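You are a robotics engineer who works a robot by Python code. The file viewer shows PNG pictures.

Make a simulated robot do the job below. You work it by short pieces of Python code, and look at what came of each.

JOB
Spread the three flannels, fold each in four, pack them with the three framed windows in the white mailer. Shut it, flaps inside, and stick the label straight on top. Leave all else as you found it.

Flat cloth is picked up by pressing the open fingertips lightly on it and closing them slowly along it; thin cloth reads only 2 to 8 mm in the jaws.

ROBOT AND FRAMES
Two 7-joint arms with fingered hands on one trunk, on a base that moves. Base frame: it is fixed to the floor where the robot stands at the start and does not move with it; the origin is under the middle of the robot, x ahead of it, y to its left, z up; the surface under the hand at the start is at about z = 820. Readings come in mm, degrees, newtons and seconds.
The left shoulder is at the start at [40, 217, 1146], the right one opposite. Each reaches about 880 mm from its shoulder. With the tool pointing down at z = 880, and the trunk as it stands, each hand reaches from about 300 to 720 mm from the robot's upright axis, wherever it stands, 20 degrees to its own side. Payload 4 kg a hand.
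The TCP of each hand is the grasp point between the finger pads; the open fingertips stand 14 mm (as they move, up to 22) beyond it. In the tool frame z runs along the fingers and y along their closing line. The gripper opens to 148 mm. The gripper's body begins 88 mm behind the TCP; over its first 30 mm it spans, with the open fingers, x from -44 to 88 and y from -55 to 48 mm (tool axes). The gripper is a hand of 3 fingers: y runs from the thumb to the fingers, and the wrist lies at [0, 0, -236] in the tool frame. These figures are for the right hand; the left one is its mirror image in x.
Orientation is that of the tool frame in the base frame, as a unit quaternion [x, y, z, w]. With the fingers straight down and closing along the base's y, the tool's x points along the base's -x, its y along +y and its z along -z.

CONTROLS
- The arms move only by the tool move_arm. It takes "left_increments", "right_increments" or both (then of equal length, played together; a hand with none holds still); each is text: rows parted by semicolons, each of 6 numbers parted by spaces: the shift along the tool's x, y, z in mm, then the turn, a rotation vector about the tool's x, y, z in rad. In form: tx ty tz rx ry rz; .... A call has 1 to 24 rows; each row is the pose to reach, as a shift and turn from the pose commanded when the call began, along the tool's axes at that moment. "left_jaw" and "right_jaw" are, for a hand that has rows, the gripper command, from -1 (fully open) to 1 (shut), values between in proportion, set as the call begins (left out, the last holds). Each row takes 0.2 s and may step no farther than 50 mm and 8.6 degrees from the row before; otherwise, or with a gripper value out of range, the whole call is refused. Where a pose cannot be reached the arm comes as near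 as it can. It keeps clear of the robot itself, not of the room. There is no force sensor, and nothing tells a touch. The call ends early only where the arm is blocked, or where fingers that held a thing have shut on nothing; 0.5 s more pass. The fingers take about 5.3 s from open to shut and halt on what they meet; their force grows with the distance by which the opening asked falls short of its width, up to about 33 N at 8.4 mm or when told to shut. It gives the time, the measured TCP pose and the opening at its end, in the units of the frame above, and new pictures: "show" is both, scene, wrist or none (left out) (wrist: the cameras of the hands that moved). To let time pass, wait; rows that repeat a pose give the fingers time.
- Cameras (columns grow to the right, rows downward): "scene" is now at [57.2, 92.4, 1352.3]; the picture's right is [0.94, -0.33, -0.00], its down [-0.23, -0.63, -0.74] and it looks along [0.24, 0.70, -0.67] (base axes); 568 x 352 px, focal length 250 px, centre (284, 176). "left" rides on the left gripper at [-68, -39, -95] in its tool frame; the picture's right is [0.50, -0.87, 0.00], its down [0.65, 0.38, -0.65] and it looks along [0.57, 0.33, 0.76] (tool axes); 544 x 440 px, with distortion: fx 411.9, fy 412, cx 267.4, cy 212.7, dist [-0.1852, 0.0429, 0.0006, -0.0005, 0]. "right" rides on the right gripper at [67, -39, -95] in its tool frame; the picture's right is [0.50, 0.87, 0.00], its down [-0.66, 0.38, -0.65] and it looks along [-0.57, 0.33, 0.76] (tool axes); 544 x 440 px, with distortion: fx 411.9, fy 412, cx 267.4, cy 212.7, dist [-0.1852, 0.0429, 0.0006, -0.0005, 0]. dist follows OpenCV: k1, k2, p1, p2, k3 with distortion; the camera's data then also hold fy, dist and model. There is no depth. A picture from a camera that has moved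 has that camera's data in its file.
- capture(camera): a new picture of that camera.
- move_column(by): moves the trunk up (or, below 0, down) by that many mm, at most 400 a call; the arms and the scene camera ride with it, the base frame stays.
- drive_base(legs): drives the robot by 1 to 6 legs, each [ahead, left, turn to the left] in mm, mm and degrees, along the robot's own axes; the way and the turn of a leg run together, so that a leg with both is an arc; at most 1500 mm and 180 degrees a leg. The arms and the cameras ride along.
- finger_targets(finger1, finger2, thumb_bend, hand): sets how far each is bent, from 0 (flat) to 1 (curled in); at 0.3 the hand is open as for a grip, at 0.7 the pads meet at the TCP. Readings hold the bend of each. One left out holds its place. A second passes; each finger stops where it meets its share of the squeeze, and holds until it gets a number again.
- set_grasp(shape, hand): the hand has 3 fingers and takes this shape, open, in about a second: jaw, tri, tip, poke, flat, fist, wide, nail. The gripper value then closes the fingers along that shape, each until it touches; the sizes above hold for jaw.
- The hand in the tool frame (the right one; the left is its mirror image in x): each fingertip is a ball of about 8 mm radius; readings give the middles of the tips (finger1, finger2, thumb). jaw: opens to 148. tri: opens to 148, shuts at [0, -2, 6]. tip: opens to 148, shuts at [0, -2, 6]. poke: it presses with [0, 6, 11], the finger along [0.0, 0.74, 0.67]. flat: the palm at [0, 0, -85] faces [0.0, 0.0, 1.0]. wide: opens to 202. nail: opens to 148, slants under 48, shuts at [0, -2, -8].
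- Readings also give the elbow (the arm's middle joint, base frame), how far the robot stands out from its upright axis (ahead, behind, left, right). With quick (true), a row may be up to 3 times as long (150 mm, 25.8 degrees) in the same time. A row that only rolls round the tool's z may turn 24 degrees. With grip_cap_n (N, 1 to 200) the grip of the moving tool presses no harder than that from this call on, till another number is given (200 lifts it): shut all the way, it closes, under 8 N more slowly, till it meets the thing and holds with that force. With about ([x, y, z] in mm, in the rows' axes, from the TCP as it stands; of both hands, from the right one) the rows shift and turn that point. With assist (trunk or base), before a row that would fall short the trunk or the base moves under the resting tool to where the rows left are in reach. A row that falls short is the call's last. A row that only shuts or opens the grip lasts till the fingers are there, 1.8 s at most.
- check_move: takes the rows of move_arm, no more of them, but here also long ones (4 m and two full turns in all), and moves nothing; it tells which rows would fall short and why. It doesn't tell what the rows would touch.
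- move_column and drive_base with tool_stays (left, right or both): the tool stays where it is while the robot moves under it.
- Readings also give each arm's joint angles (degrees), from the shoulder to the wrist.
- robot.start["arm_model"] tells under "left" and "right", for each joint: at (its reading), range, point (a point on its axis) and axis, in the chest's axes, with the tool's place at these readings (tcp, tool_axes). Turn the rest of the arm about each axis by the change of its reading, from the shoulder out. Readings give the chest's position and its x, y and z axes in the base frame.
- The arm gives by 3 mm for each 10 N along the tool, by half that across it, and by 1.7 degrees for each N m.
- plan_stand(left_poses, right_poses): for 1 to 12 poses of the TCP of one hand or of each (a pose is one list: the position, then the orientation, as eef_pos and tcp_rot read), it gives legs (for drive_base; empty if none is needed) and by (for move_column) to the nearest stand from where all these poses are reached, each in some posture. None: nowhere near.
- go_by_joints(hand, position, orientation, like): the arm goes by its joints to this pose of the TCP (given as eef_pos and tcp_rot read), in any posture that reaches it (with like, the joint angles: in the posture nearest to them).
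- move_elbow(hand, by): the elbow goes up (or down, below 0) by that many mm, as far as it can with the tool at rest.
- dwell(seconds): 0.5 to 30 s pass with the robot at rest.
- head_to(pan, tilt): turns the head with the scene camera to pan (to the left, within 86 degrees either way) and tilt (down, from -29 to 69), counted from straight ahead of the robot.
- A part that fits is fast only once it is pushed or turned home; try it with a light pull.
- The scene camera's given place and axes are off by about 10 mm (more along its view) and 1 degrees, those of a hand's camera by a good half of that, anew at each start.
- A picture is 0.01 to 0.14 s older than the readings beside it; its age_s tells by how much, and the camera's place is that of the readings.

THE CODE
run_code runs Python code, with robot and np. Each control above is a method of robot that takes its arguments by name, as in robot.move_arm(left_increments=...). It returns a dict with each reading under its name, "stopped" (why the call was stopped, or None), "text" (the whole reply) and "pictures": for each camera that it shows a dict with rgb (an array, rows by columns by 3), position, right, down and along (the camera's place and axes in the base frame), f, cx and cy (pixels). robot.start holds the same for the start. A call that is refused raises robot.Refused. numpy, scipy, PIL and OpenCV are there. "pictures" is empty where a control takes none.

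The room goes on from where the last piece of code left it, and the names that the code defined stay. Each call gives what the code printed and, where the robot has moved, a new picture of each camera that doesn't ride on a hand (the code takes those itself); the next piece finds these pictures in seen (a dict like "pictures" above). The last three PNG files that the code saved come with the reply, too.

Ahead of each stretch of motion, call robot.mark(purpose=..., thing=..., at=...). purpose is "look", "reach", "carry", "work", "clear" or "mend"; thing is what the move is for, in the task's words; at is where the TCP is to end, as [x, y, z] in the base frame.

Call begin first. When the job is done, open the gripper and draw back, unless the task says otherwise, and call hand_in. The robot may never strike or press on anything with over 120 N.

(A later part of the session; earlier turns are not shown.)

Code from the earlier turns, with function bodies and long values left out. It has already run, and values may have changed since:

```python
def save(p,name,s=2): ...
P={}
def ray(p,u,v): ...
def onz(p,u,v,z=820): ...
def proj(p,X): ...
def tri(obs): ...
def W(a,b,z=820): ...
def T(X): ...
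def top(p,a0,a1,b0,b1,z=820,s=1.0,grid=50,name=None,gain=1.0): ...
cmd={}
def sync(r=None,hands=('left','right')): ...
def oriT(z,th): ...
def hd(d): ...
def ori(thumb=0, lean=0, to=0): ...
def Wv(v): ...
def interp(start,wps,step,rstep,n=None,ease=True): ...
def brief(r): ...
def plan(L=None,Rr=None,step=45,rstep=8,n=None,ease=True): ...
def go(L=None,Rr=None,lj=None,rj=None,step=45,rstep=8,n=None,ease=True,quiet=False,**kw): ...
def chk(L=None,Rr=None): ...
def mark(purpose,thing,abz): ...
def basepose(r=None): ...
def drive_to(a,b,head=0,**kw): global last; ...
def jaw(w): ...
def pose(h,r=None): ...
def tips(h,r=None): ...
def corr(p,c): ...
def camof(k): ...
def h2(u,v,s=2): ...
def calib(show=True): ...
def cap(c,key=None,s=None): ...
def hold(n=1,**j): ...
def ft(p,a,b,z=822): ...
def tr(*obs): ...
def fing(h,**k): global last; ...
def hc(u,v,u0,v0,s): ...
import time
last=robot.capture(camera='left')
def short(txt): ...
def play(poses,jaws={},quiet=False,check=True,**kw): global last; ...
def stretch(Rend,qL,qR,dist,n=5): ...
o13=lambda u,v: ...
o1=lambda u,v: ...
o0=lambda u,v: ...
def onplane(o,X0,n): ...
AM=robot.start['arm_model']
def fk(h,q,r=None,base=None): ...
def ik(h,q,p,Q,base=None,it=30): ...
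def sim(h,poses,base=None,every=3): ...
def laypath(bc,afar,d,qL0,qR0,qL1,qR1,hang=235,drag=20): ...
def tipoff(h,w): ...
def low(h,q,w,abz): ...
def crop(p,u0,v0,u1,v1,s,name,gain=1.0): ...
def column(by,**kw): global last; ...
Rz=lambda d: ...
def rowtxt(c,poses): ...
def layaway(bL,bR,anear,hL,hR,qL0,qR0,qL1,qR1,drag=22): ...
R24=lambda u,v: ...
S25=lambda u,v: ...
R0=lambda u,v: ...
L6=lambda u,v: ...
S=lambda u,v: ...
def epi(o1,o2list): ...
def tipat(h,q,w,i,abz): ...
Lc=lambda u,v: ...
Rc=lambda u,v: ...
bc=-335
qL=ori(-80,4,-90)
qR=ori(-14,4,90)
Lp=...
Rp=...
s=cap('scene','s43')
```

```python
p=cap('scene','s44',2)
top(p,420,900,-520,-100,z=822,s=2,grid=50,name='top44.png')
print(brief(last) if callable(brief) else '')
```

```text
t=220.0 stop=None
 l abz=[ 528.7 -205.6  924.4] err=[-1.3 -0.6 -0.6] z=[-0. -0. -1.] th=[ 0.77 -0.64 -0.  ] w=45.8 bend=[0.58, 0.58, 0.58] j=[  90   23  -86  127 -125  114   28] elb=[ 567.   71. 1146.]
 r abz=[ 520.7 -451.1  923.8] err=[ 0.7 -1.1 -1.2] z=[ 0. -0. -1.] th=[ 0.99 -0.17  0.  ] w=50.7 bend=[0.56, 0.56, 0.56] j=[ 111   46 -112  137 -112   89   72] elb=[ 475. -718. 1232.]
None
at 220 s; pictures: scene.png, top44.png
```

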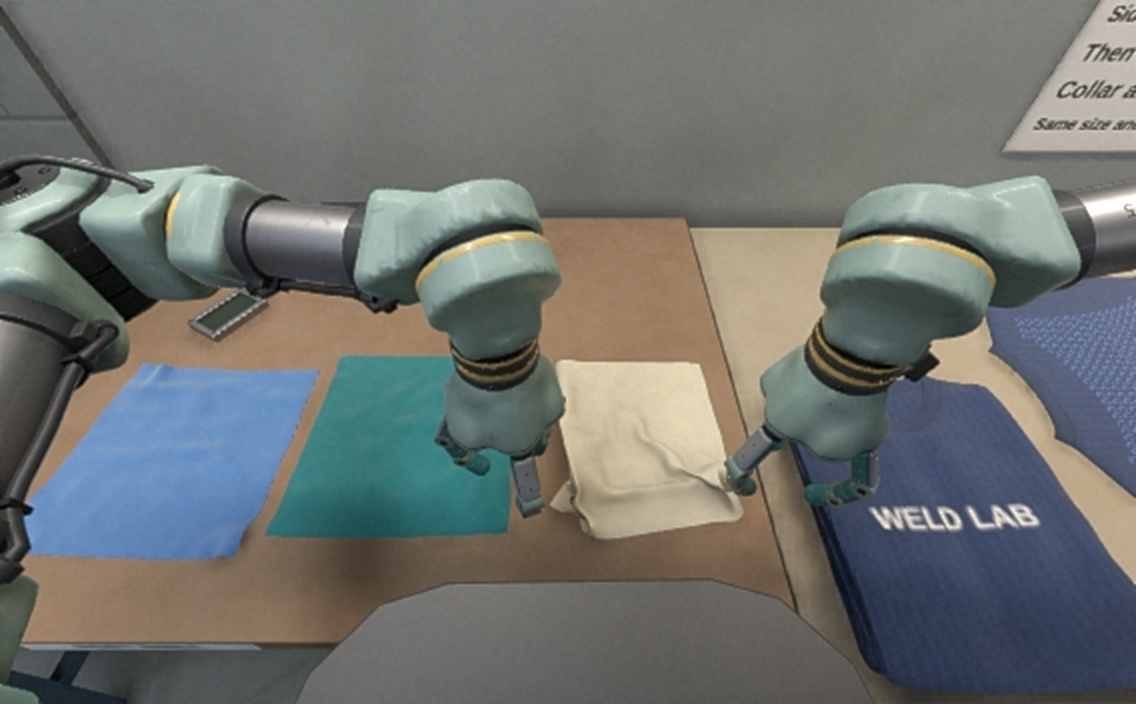

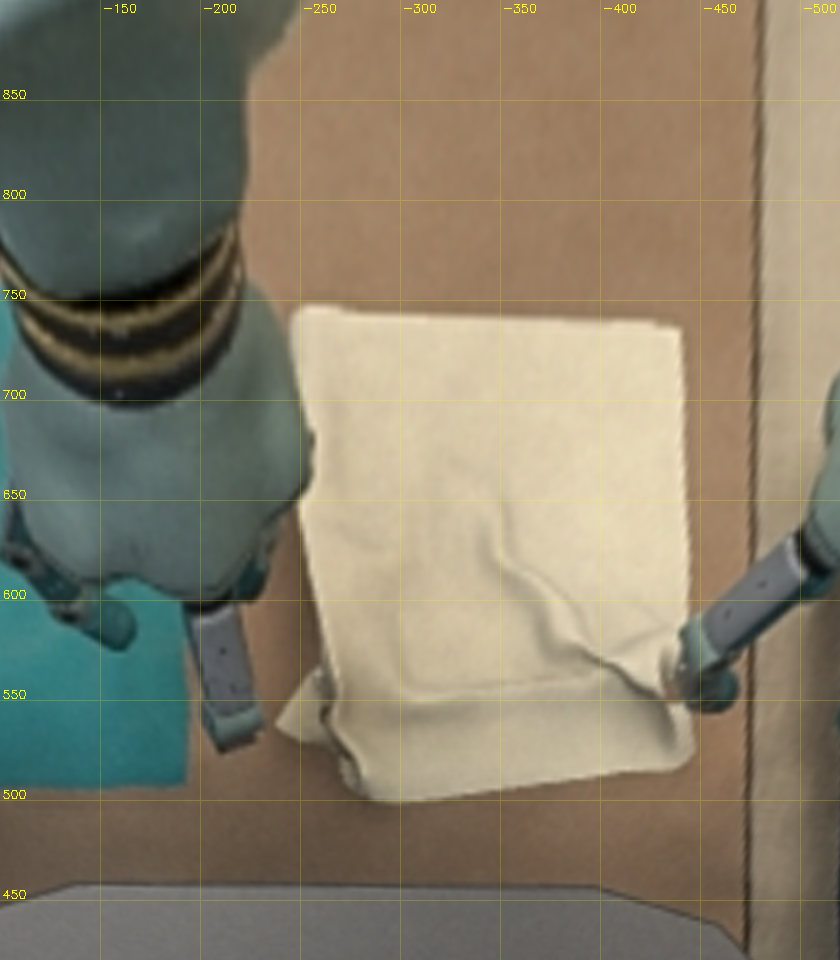

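```python
pl=cap('left','l40',2); pr=cap('right','r49',2)
```

```text
at 220 s; pictures: left.png, right.png
```

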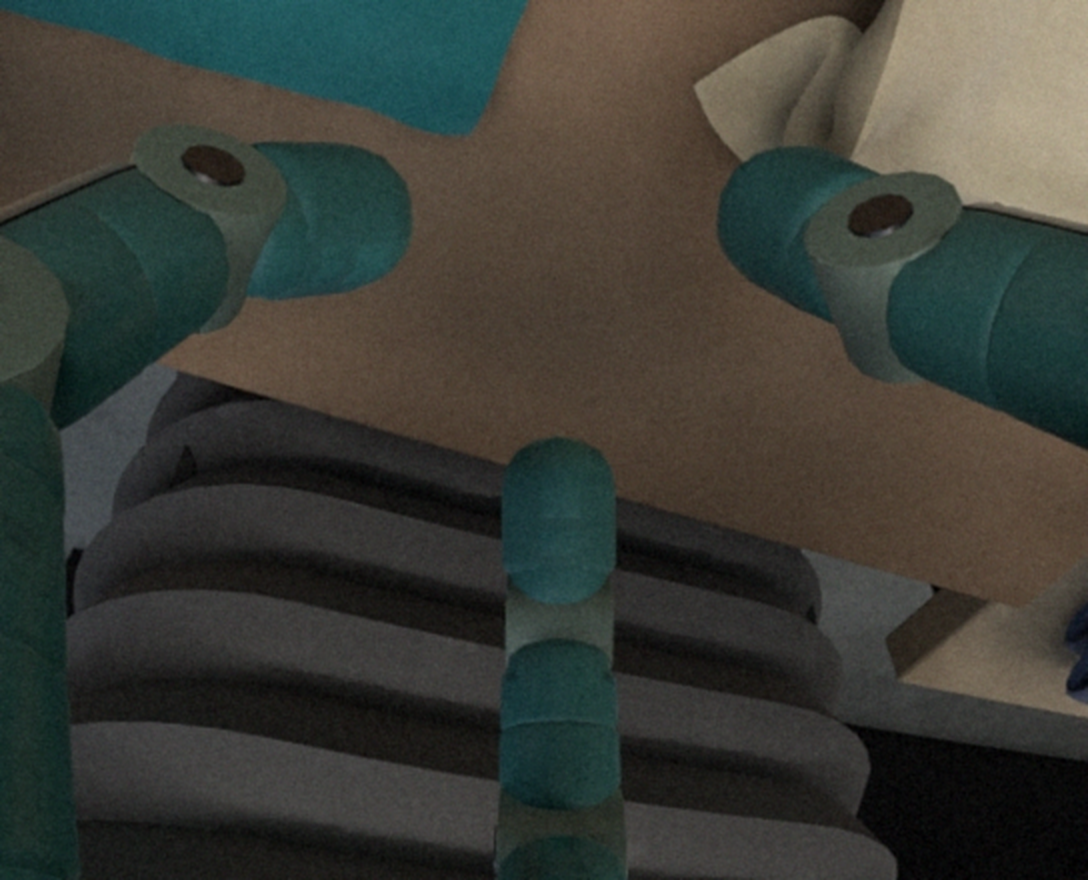

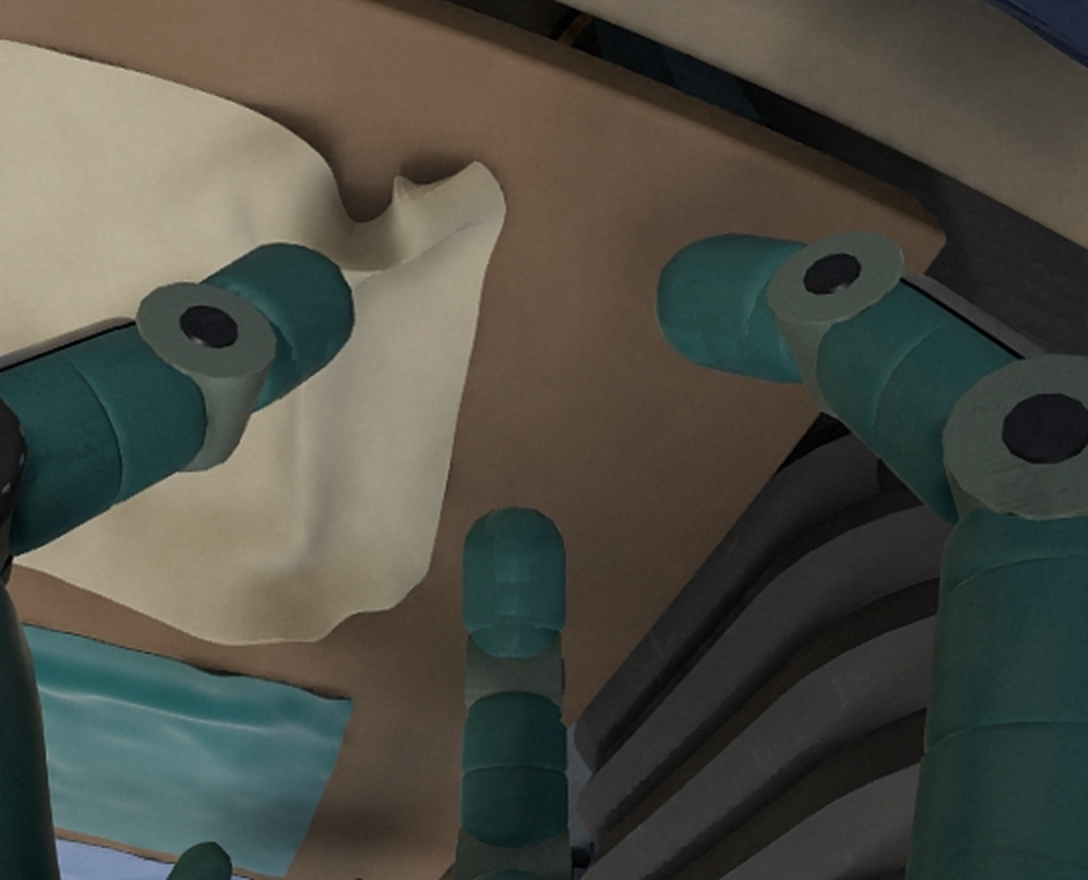

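```python
a=crop(P['r49'],130,40,290,180,6,'c1.png',1.5)
b=crop(P['l40'],320,0,480,120,6,'c2.png',1.6)
c=crop(P['s44'],265,205,385,280,9,'c3.png',1.0)
```

```text
at 220 s; pictures: c1.png, c2.png, c3.png
```

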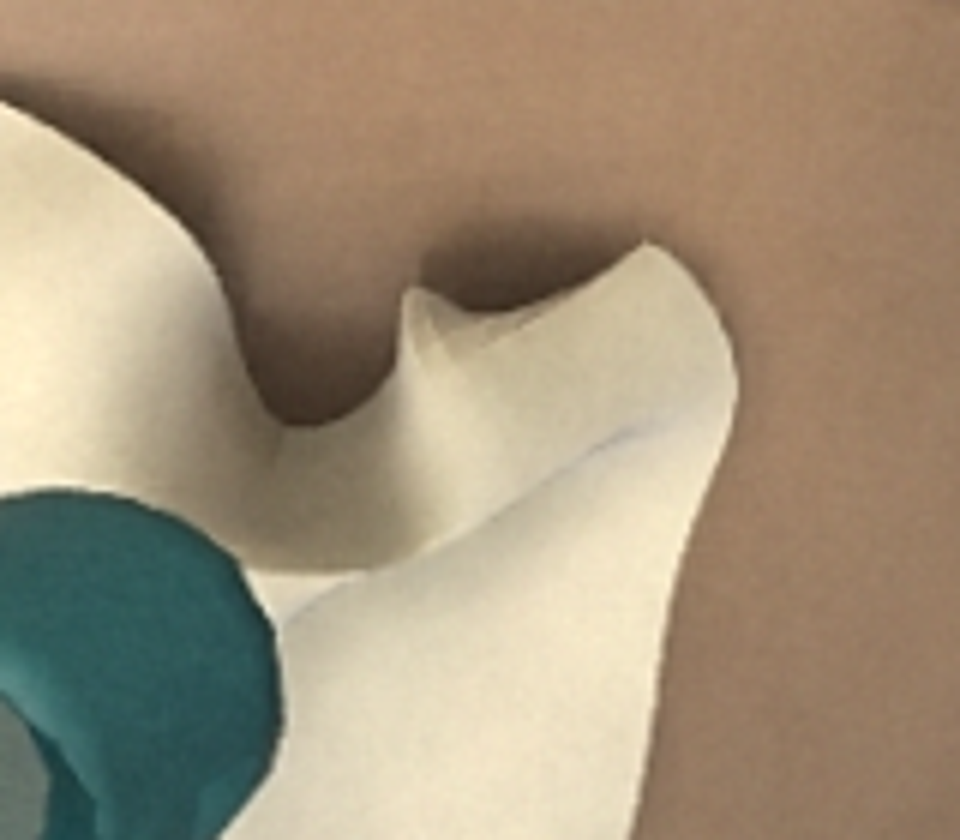

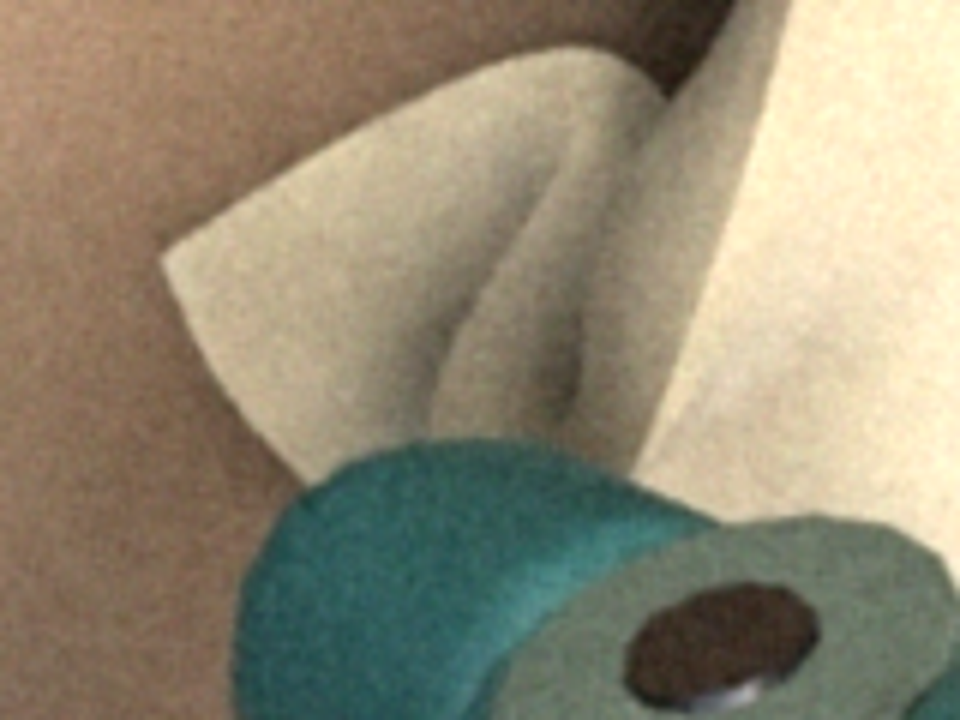

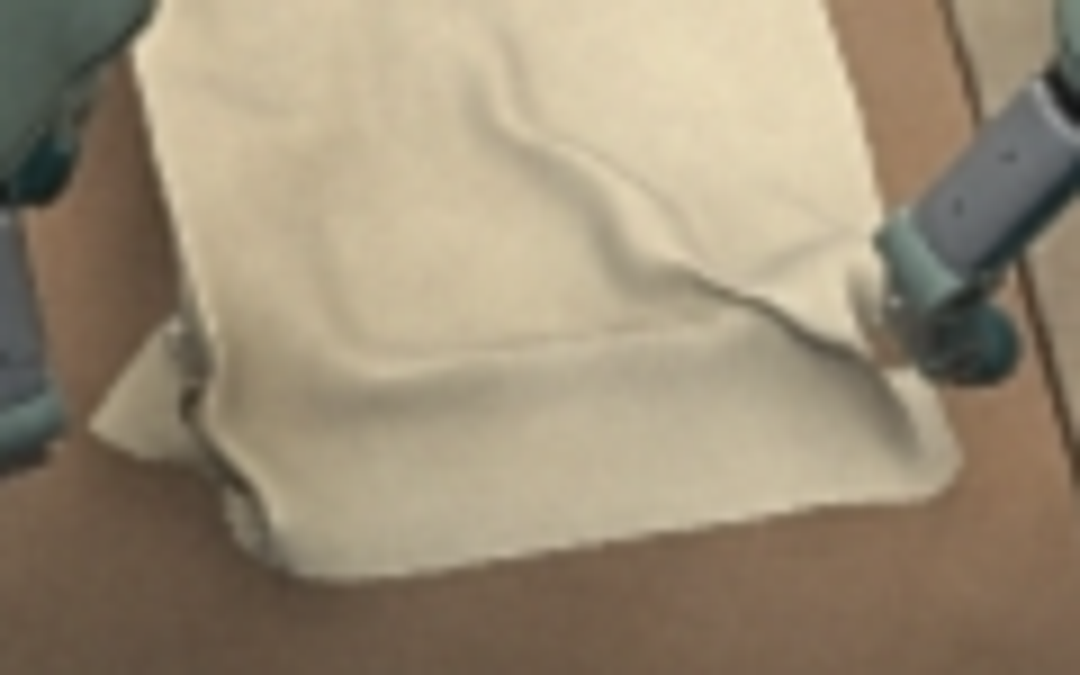

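```python
tr((P['l40'],*hc(163,260,320,0,6)),(P['s44'],*hc(88,428,265,205,9)))
tr((P['r49'],*hc(648,243,130,40,6)),(P['s44'],*hc(962,455,265,205,9)))
tr((P['r49'],*hc(738,380,130,40,6)),(P['s44'],*hc(935,500,265,205,9)))
tr((P['r49'],*hc(410,288,130,40,6)),(P['s44'],*hc(905,368,265,205,9)))
tr((P['r49'],*hc(290,428,130,40,6)),(P['s44'],*hc(870,355,265,205,9)))
for z in (822,835,850):
    print(z,[T(onz(P['l40'],*hc(u,v,320,0,6),z)).round() for u,v in ((163,260),(310,485),(570,45),(670,95),(640,475),(790,0))])
```

```text
[ 539.3 -237.6  818.6] [[-0.8, -0.0], [0.2, -0.1]]
[ 528.  -447.1  821. ] [[3.6, -1.1], [-0.6, -0.7]]
[ 517.  -437.7  821.1] [[3.6, -1.1], [-0.6, -0.8]]
[ 547.  -437.9  825.5] [[0.3, -0.1], [-0.0, -0.1]]
[ 550.8 -427.2  831.3] [[6.1, -1.6], [-0.8, -1.3]]
822 [array([ 540., -237.,  822.]), array([ 528., -257.,  822.]), array([ 568., -258.,  822.]), array([ 568., -267.,  822.]), array([ 540., -282.,  822.]), array([ 578., -272.,  822.])]
835 [array([ 543., -233.,  835.]), array([ 532., -251.,  835.]), array([ 569., -253.,  835.]), array([ 569., -261.,  835.]), array([ 543., -275.,  835.]), array([ 578., -266.,  835.])]
850 [array([ 547., -229.,  850.]), array([ 536., -246.,  850.]), array([ 570., -247.,  850.]), array([ 570., -255.,  850.]), array([ 546., -267.,  850.]), array([ 579., -259.,  850.])]
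at 220 s; pictures: none, as the robot has not moved
```

```python
for uv in ((172,318),(180,315),(165,325)):
    tr((P['l40'],*hc(570,45,320,0,6)),(P['s44'],*hc(*uv,265,205,9)))
tr((P['l40'],*hc(790,0,320,0,6)),(P['s44'],*hc(200,320,265,205,9)))
tr((P['l40'],*hc(640,475,320,0,6)),(P['s44'],*hc(205,415,265,205,9)))
print(T(tips('left')).round(1) if False else [T(x).round(1) for x in tips('left')])
print([T(x).round(1) for x in tips('right')])
print(AM['left']['range'],AM['right']['range'])
```

```text
[ 567.3 -258.6  820.2] [[-0.7, 0.0], [0.1, -0.1]]
[ 567.8 -259.8  819.6] [[1.6, -0.1], [-0.3, 0.2]]
[ 566.6 -257.7  819.5] [[-3.4, 0.3], [0.5, -0.4]]
[ 574.  -270.   814.9] [[-13.4, 2.0], [1.9, -1.9]]
[ 539.2 -270.5  833.1] [[-13.4, 1.1], [2.2, -1.9]]
[array([ 534.1, -175.1,  918.1]), array([ 498.5, -216.4,  919.7]), array([ 552.9, -225.7,  918.6])]
[array([ 500. , -477.1,  916.5]), array([ 508.8, -419.5,  918.6]), array([ 553. , -456.9,  918.2])]
[[-66.0, 170.0], [-23.0, 147.0], [-147.0, 147.0], [2.0, 144.0], [-164.0, 164.0], [-164.0, 164.0], [-172.0, 172.0]] [[-66.0, 170.0], [-23.0, 147.0], [-147.0, 147.0], [2.0, 144.0], [-164.0, 164.0], [-164.0, 164.0], [-172.0, 172.0]]
at 220 s; pictures: none, as the robot has not moved
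```

```python
qL=ori(-10,8,170); qR=ori(-30)
p0=tipat('left',qL,46,2,[543,-249,827.5]); p1=tipat('left',qL,46,2,[503,-226,827.5])
print(p0,p1)
sim('left',[(Wv(p0),qL),(Wv(p1),qL)],every=1)
mark('reach','cream flannel, near corners',p0)
go(L=[(p0+[0,0,25],qL,35),(p0,qL,12)],Rr=[([535,-432,860],qR,35),([535,-432,835],qR,12)])
print([T(x).round(1) for x in tips('left')],[T(x).round(1) for x in tips('right')])
mark('work','cream flannel: draw the tucked corner out',p1)
go(L=[(p1,qL,6)],Rr=[([535,-432,835],qR)],rj=1,n=10)
print([T(x).round(1) for x in tips('left')],[T(x).round(1) for x in tips('right')])
cap('left','l41',2);cap('right','r50',2);cap('scene','s45',2)
```

```text
[ 513.10280684 -243.7283182   837.82556109] [ 473.10280684 -220.7283182   837.82556109]
l 0 [ 513. -244.  838.] q [  76   17  -88  117 -133  115   53] e0 elb [ 566.   29. 1059.] wr [ 545. -249. 1071.]
l 1 [ 473. -221.  838.] q [  74   20  -88  127 -135  116   59] e0 elb [ 560.   47. 1050.] wr [ 505. -226. 1071.]
t=221.9 stop=None
 l abz=[ 512.8 -244.8  839.3] err=[-0.3 -1.1  1.5] z=[-0.13  0.02 -0.99] th=[ 0.98 -0.17 -0.13] w=46.8 bend=[0.58, 0.58, 0.58] j=[  77   16  -89  118 -133  115   54] elb=[ 568.   27. 1062.]
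 r abz=[ 535.8 -432.3  834.8] err=[ 0.8 -0.3 -0.2] z=[ 0.  0. -1.] th=[ 0.87 -0.5   0.  ] w=51.0 bend=[0.56, 0.57, 0.56] j=[  97   41 -115  132 -125   85   97] elb=[ 508. -694. 1166.]
[array([ 501.8, -215.5,  835.1]), array([ 491.4, -269. ,  836.7]), array([ 541.3, -250.2,  828.7])] [array([ 507.4, -449.6,  827.4]), array([ 536.1, -399.6,  829.6]), array([ 564.1, -448.8,  829.1])]
t=224.5 stop=None
 l abz=[ 473.3 -222.7  839. ] err=[ 0.2 -2.   1.2] z=[-0.13  0.02 -0.99] th=[ 0.98 -0.17 -0.13] w=46.3 bend=[0.58, 0.58, 0.58] j=[  75   19  -89  128 -135  116   61] elb=[ 562.   45. 1052.]
 r abz=[ 534.6 -433.2  837.1] err=[-0.4 -1.2  2.1] z=[ 0. -0. -1.] th=[ 0.87 -0.5   0.  ] w=2.1 bend=[0.68, 0.58, 0.7] j=[  97   41 -115  132 -124   85   97] elb=[ 508. -694. 1167.]
[array([ 462.2, -193.4,  834.7]), array([ 452. , -247. ,  836.5]), array([ 501. , -228.1,  830.1])] [array([ 526.4, -437.2,  829.2]), array([ 533.8, -401.8,  830.8]), array([ 536.8, -434.8,  829.8])]
at 224 s; pictures: scene, left.png, right.png, scene.png
```

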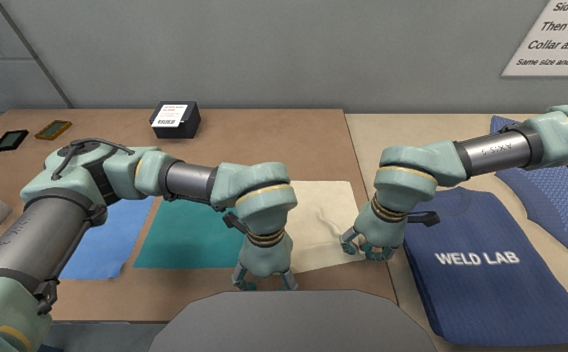

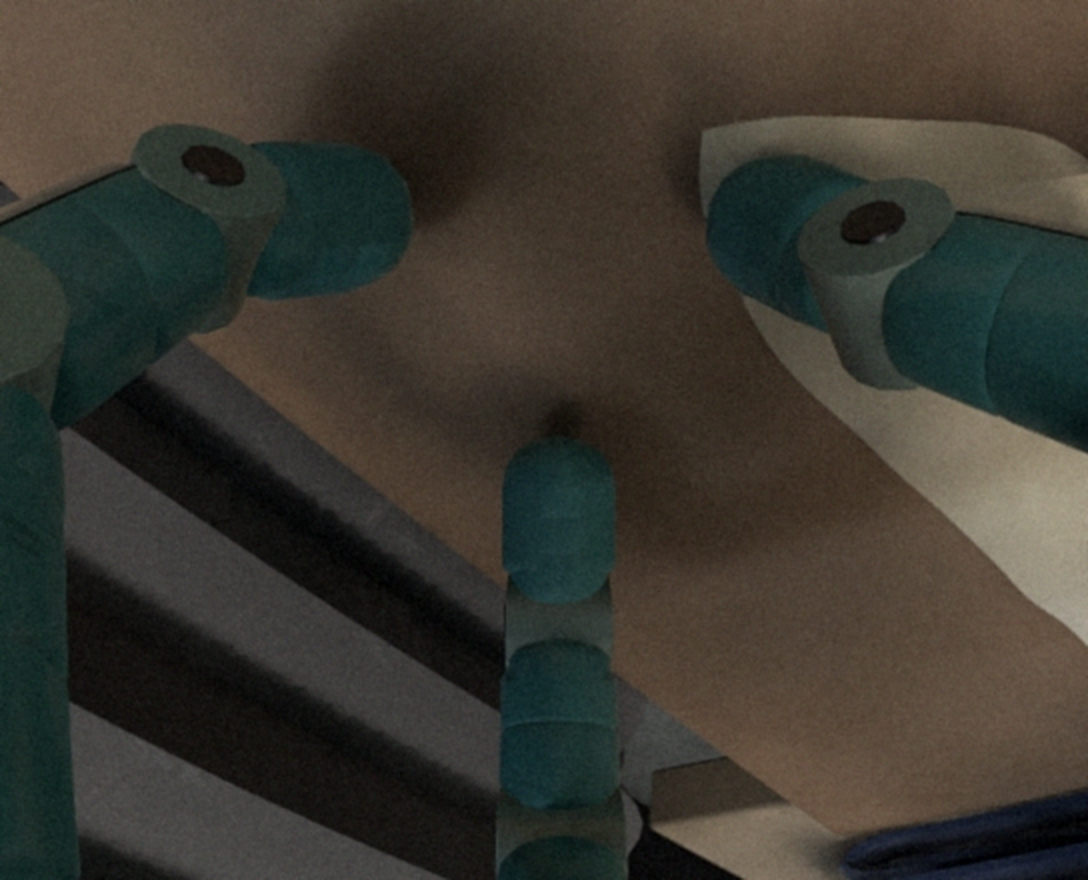

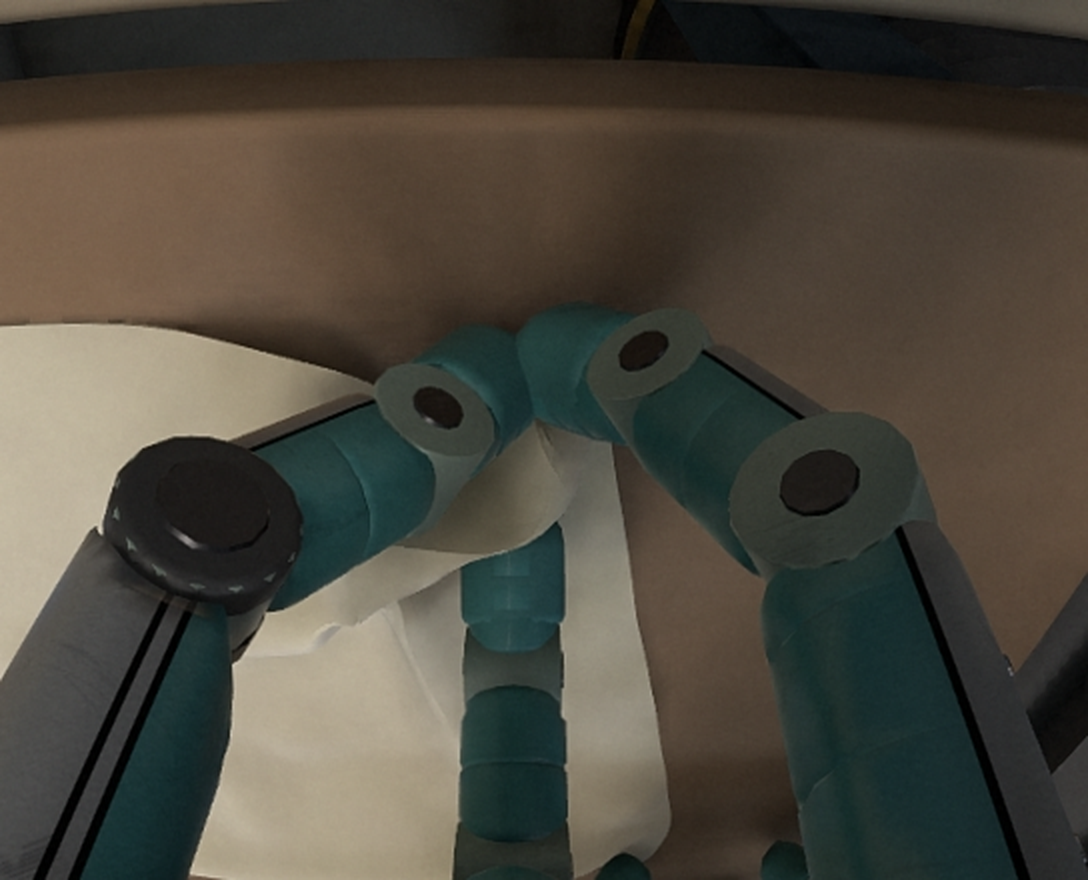

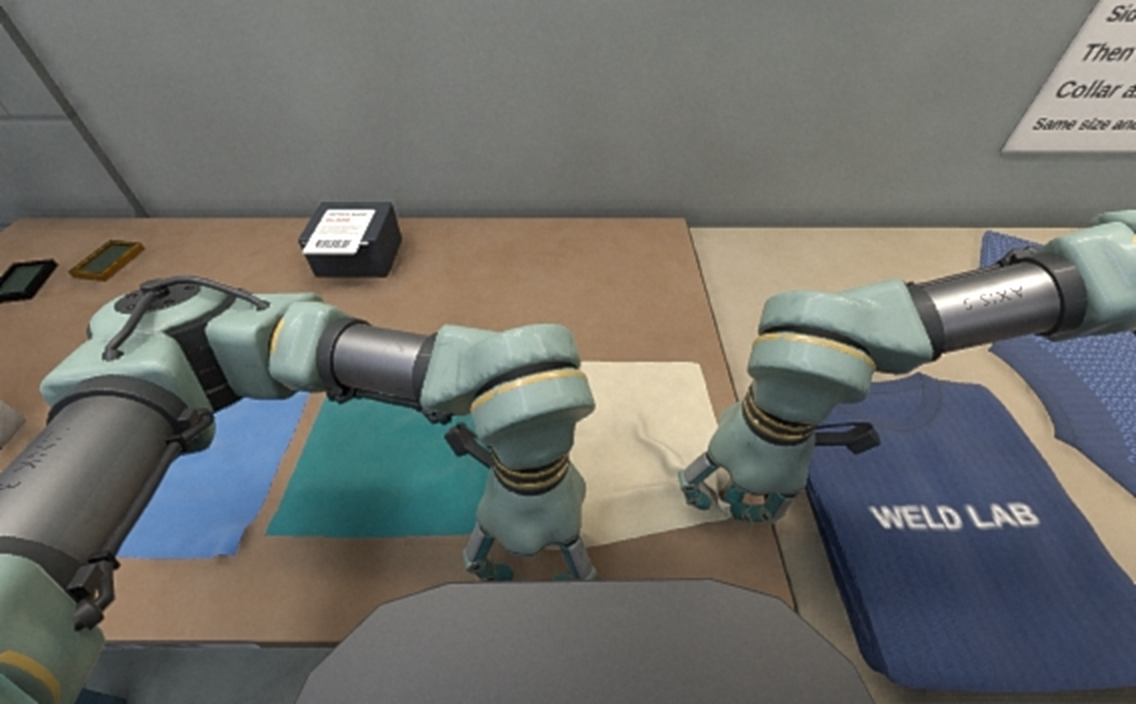

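```python
for z in (822,828,835):
    print(z,[T(onz(P['l41'],*h2(u,v),z)).round()[:2].tolist() for u,v in ((702,130),(800,116),(1000,125),(1085,165),(703,210),(745,300),(800,385),(1020,590))])
crop(P['l41'],330,30,544,200,5,'c1.png',2.0)
crop(P['r50'],170,130,380,330,5,'c2.png',1.6)
```

```text
822 [[500.0, -215.0], [511.0, -221.0], [532.0, -236.0], [540.0, -248.0], [493.0, -225.0], [490.0, -242.0], [489.0, -261.0], [502.0, -339.0]]
828 [[501.0, -213.0], [511.0, -218.0], [531.0, -232.0], [539.0, -243.0], [495.0, -222.0], [492.0, -238.0], [491.0, -256.0], [503.0, -329.0]]
835 [[502.0, -210.0], [512.0, -215.0], [530.0, -228.0], [537.0, -238.0], [497.0, -219.0], [494.0, -233.0], [493.0, -250.0], [505.0, -318.0]]
at 224 s; pictures: c1.png, c2.png
```

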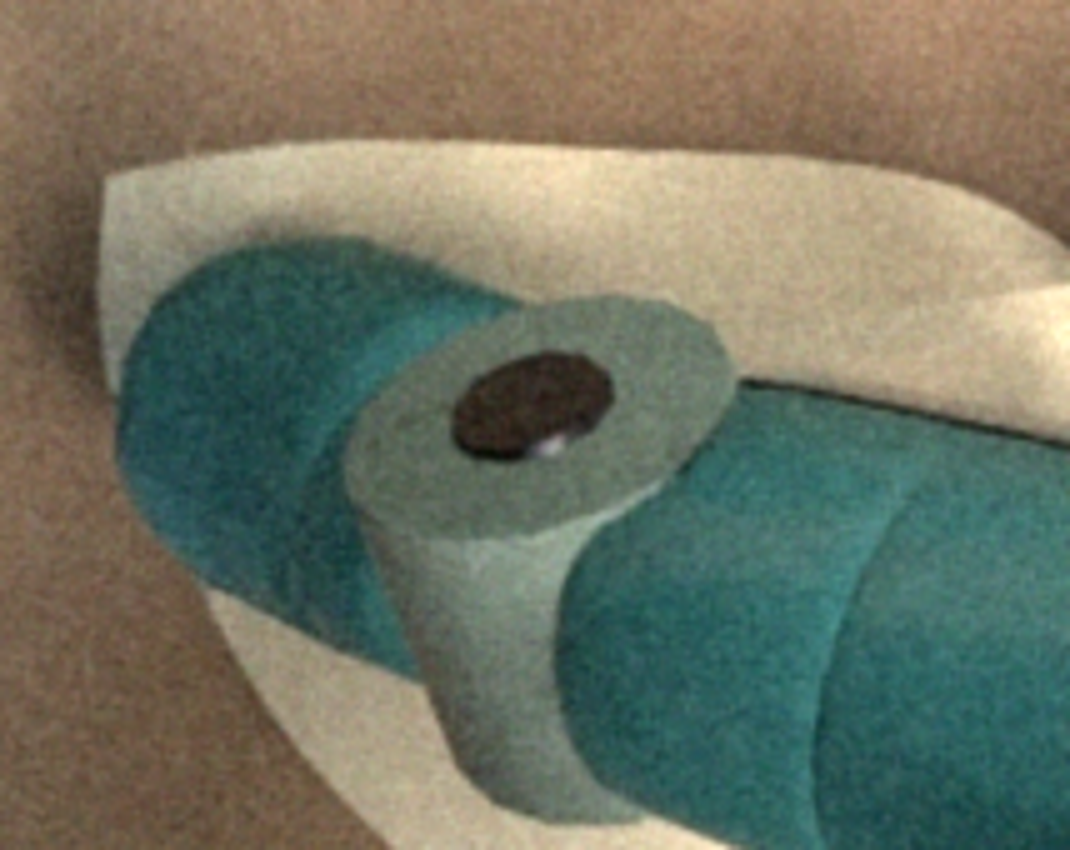

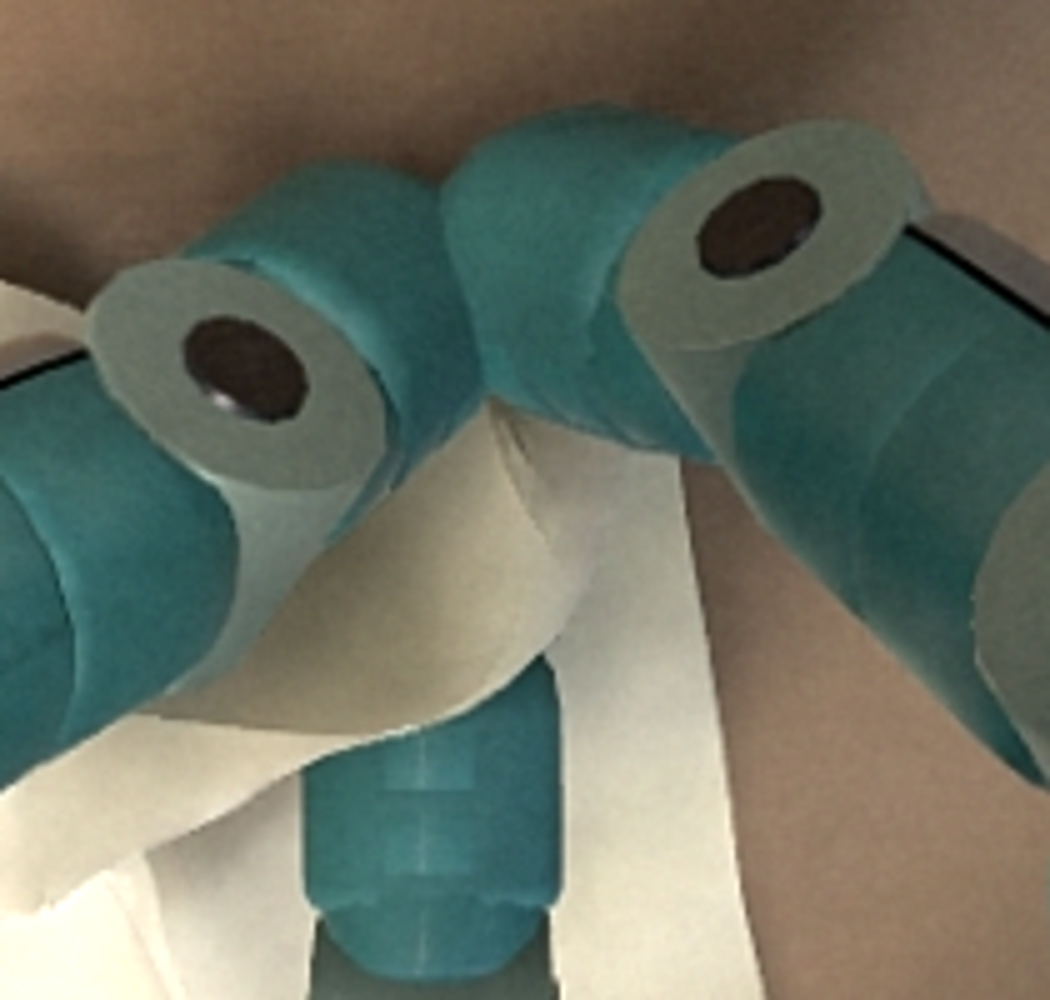

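```python
mark('reach','cream flannel, near-left corner',[515,-238,868])
qL=ori(-30)
go(L=[([476,-222,858],cmd['left'][1],20),([512,-236,870],qL,25)],Rr=[([535,-432,838],qR)],lj=jaw(66),n=5)
print([T(x).round(1) for x in tips('left')],[T(x).round(1) for x in tips('right')])
cap('left','l42',2);cap('right','r51',2);cap('scene','s46',2)
```

```text
t=226.0 stop=None
 l abz=[ 511.2 -237.   869.6] err=[-0.8 -1.  -0.4] z=[-0.  0. -1.] th=[ 0.86 -0.5  -0.  ] w=67.6 bend=[0.52, 0.52, 0.51] j=[  84   17  -91  127 -133  112   43] elb=[ 574.   35. 1102.]
 r abz=[ 535.9 -433.3  836.2] err=[ 0.9 -1.3 -1.8] z=[ 0. -0. -1.] th=[ 0.87 -0.5   0.  ] w=1.3 bend=[0.69, 0.69, 0.7] j=[  97   41 -115  132 -125   85   97] elb=[ 508. -694. 1167.]
[array([ 510.6, -196.2,  863.8]), array([ 473.9, -257.6,  864.2]), array([ 548. , -258.6,  862.7])] [array([ 526.6, -435.2,  829.1]), array([ 535.1, -417.7,  836.3]), array([ 534. , -432.3,  832.4])]
at 226 s; pictures: scene, left.png, right.png, scene.png
```

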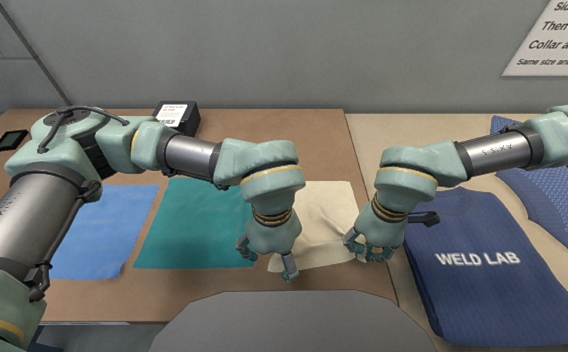

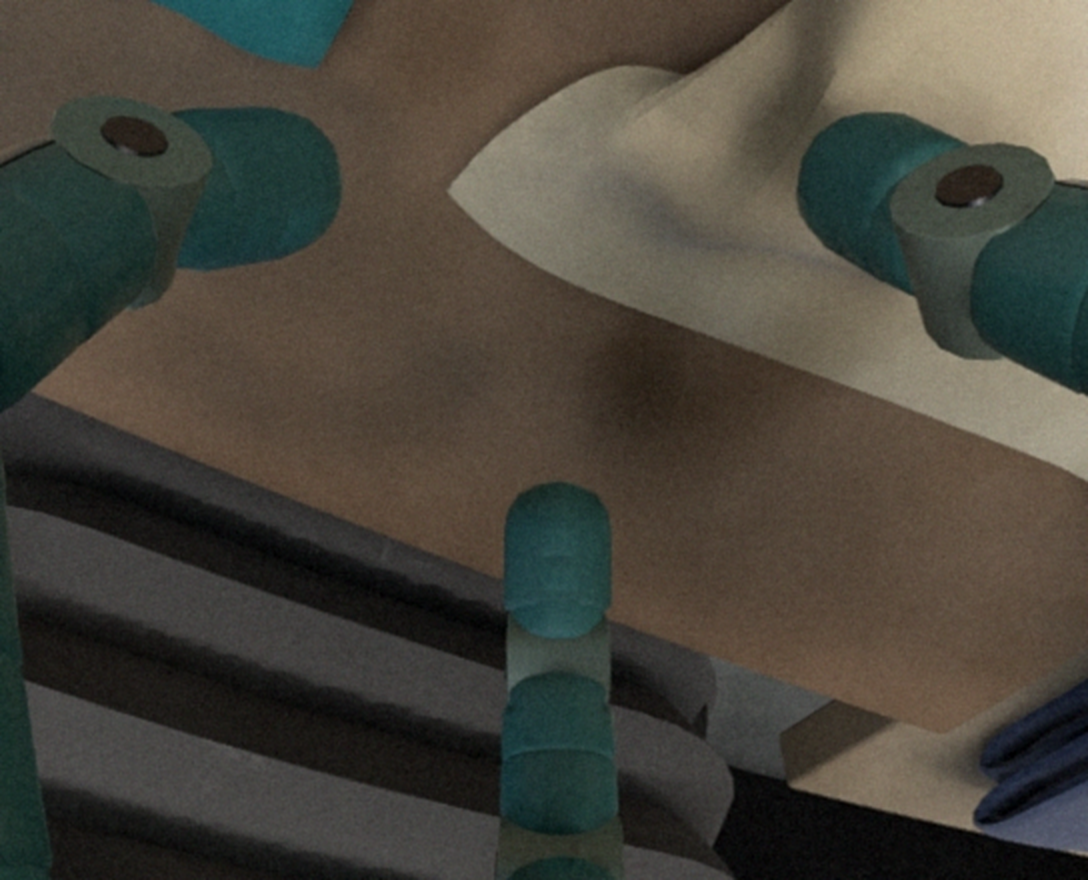

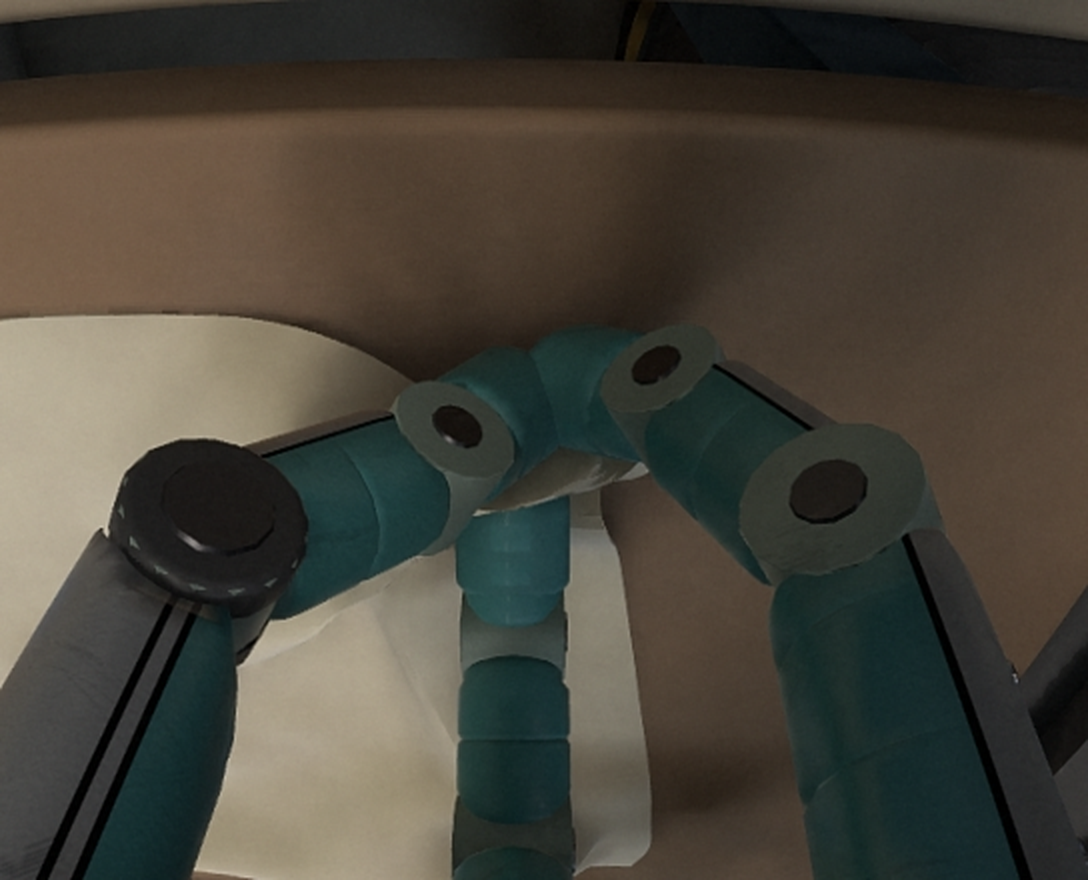

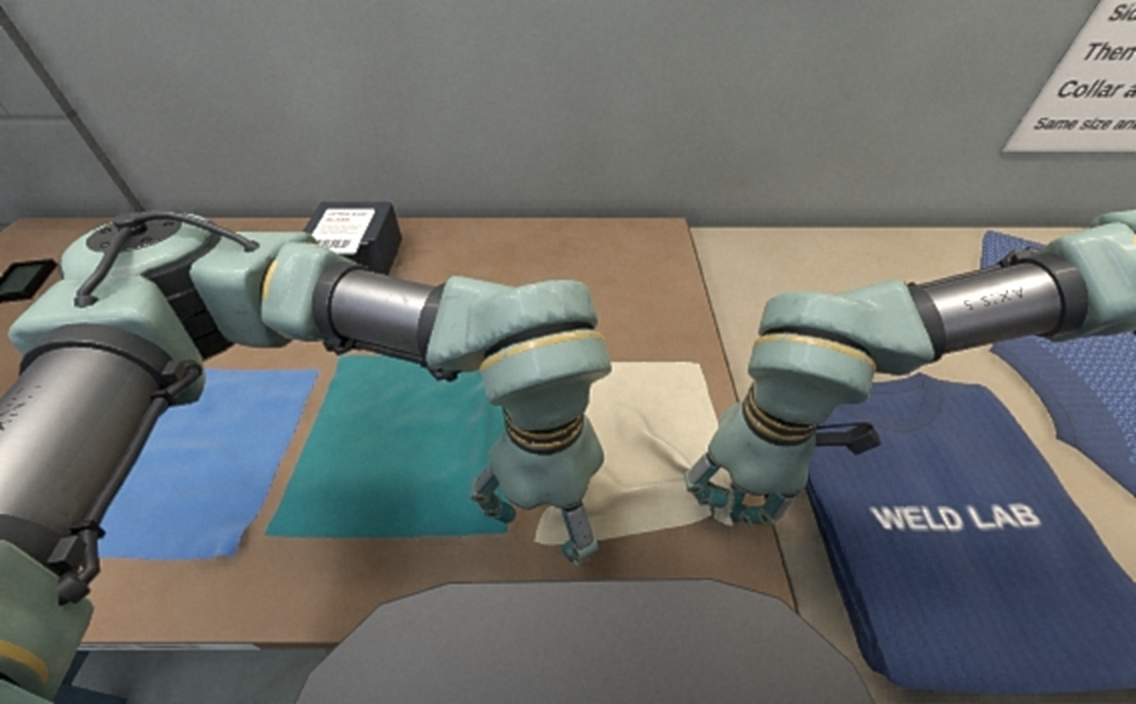

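```python
im=top(P['l42'],460,600,-320,-180,z=822,s=6,grid=10,name='c1.png',gain=1.8)
im=top(P['l41'],460,600,-320,-180,z=822,s=6,grid=10,name='c2.png',gain=1.8)
im=top(P['s46'],460,600,-320,-180,z=822,s=6,grid=10,name='c3.png',gain=1.0)
```

```text
at 226 s; pictures: c1.png, c2.png, c3.png
```

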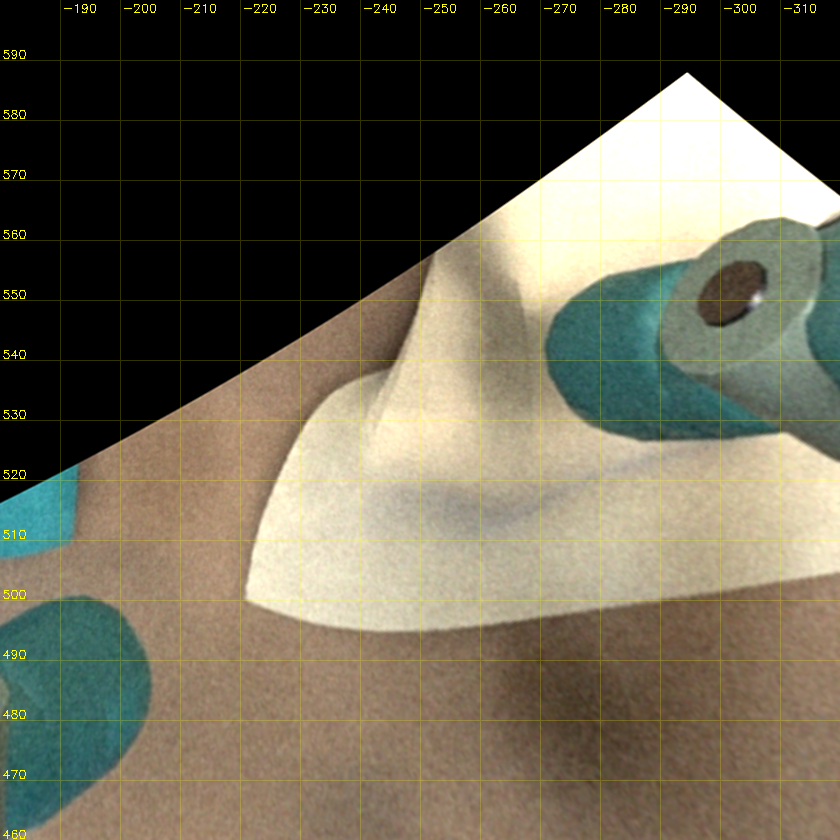

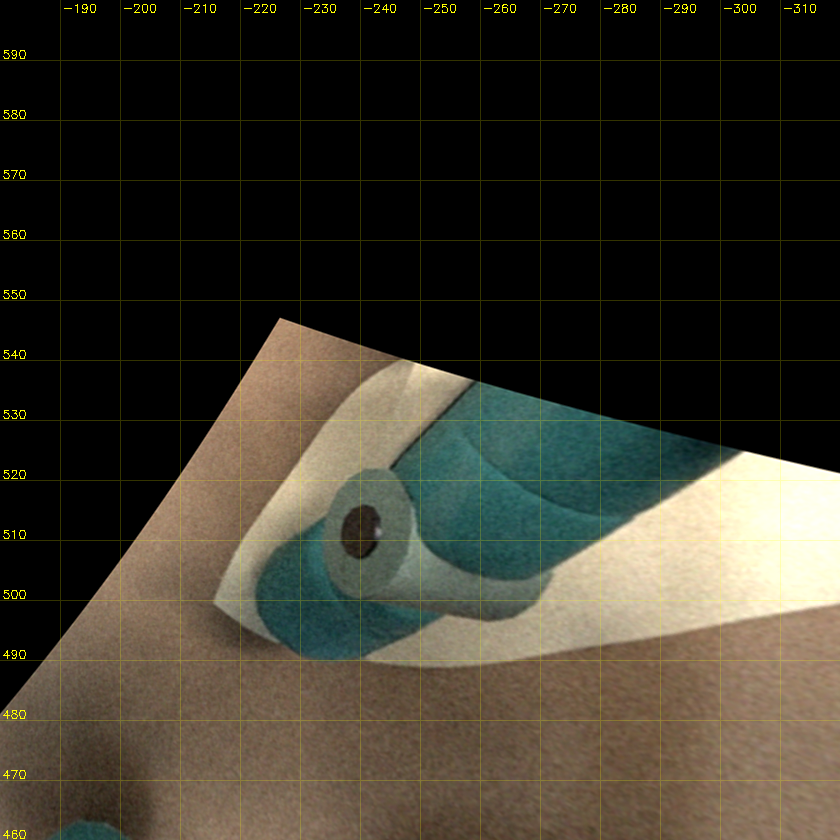

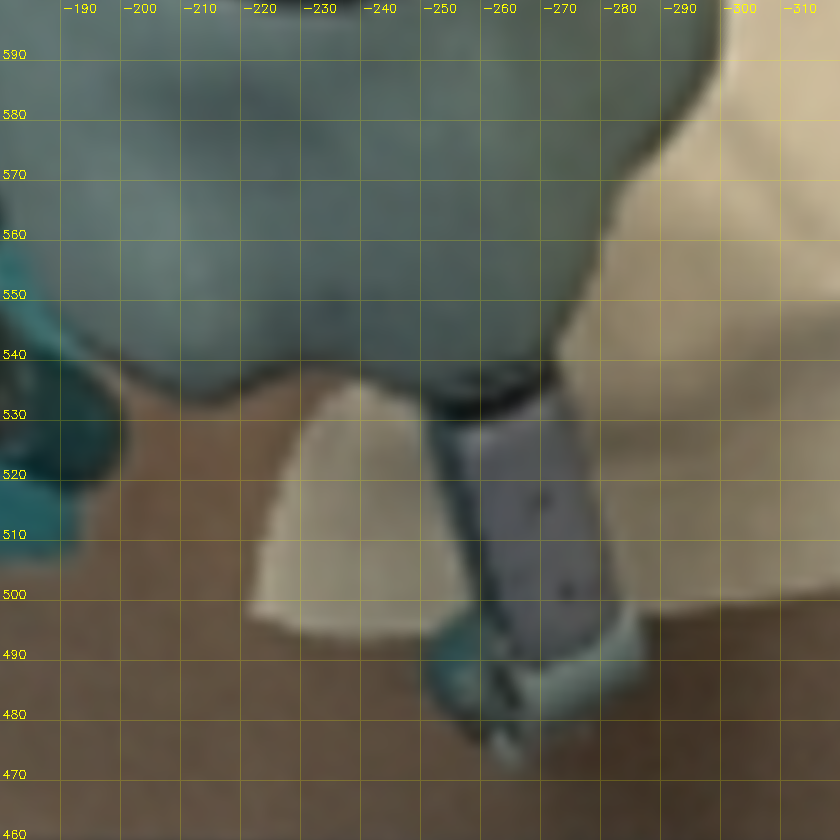

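```python
qL=ori(-30,4.3,70)
mark('reach','cream flannel, near-left corner',[519,-234,836])
go(L=[([519,-234,850],qL,15),([519,-234,836.5],qL,8)])
print([T(x).round(1) for x in tips('left')])
mark('work','cream flannel: pinch the corner',[519,-234,836])
fing('left',finger2=.8,thumb_bend=.8)
print([T(x).round(1) for x in tips('left')])
cap('left','l43',2)
```

```text
t=227.4 stop=None
 l abz=[ 517.9 -235.3  836.9] err=[-1.1 -1.3  0.4] z=[ 0.02  0.07 -1.  ] th=[ 0.87 -0.5  -0.01] w=67.6 bend=[0.52, 0.52, 0.51] j=[  82   15  -95  124 -138  113   43] elb=[ 575.   20. 1088.]
 r abz=[ 535.8 -432.9  836.2] err=[ 0.8 -0.9 -1.8] z=[ 0. -0. -1.] th=[ 0.87 -0.5   0.  ] w=1.3 bend=[0.69, 0.69, 0.7] j=[  98   41 -116  132 -124   84   97] elb=[ 508. -693. 1170.]
[array([ 517.3, -194.2,  833.8]), array([ 482.2, -254.3,  830.3]), array([ 554.9, -256.4,  829.5])]
t=228.8 stop=None
 l abz=[ 515.7 -236.4  839.1] err=[-3.3 -2.4  2.6] z=[ 0.01  0.06 -1.  ] th=[ 0.86 -0.5  -0.02] w=23.9 bend=[0.52, 0.54, 0.86] j=[  82   15  -95  124 -137  113   42] elb=[ 574.   21. 1088.]
 r abz=[ 535.2 -433.5  836.2] err=[ 0.2 -1.5 -1.8] z=[ 0. -0. -1.] th=[ 0.87 -0.5   0.  ] w=1.3 bend=[0.69, 0.69, 0.7] j=[  98   40 -116  132 -124   84   97] elb=[ 508. -693. 1170.]
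[[-34.9, 21.0, 5.9], [31.3, 18.6, 8.4], [0.4, 8.9, -5.8]]
[array([ 515.3, -195.4,  835.8]), array([ 484. , -253.4,  829.2]), array([ 507.8, -232.6,  845. ])]
at 229 s; pictures: scene, left.png
```

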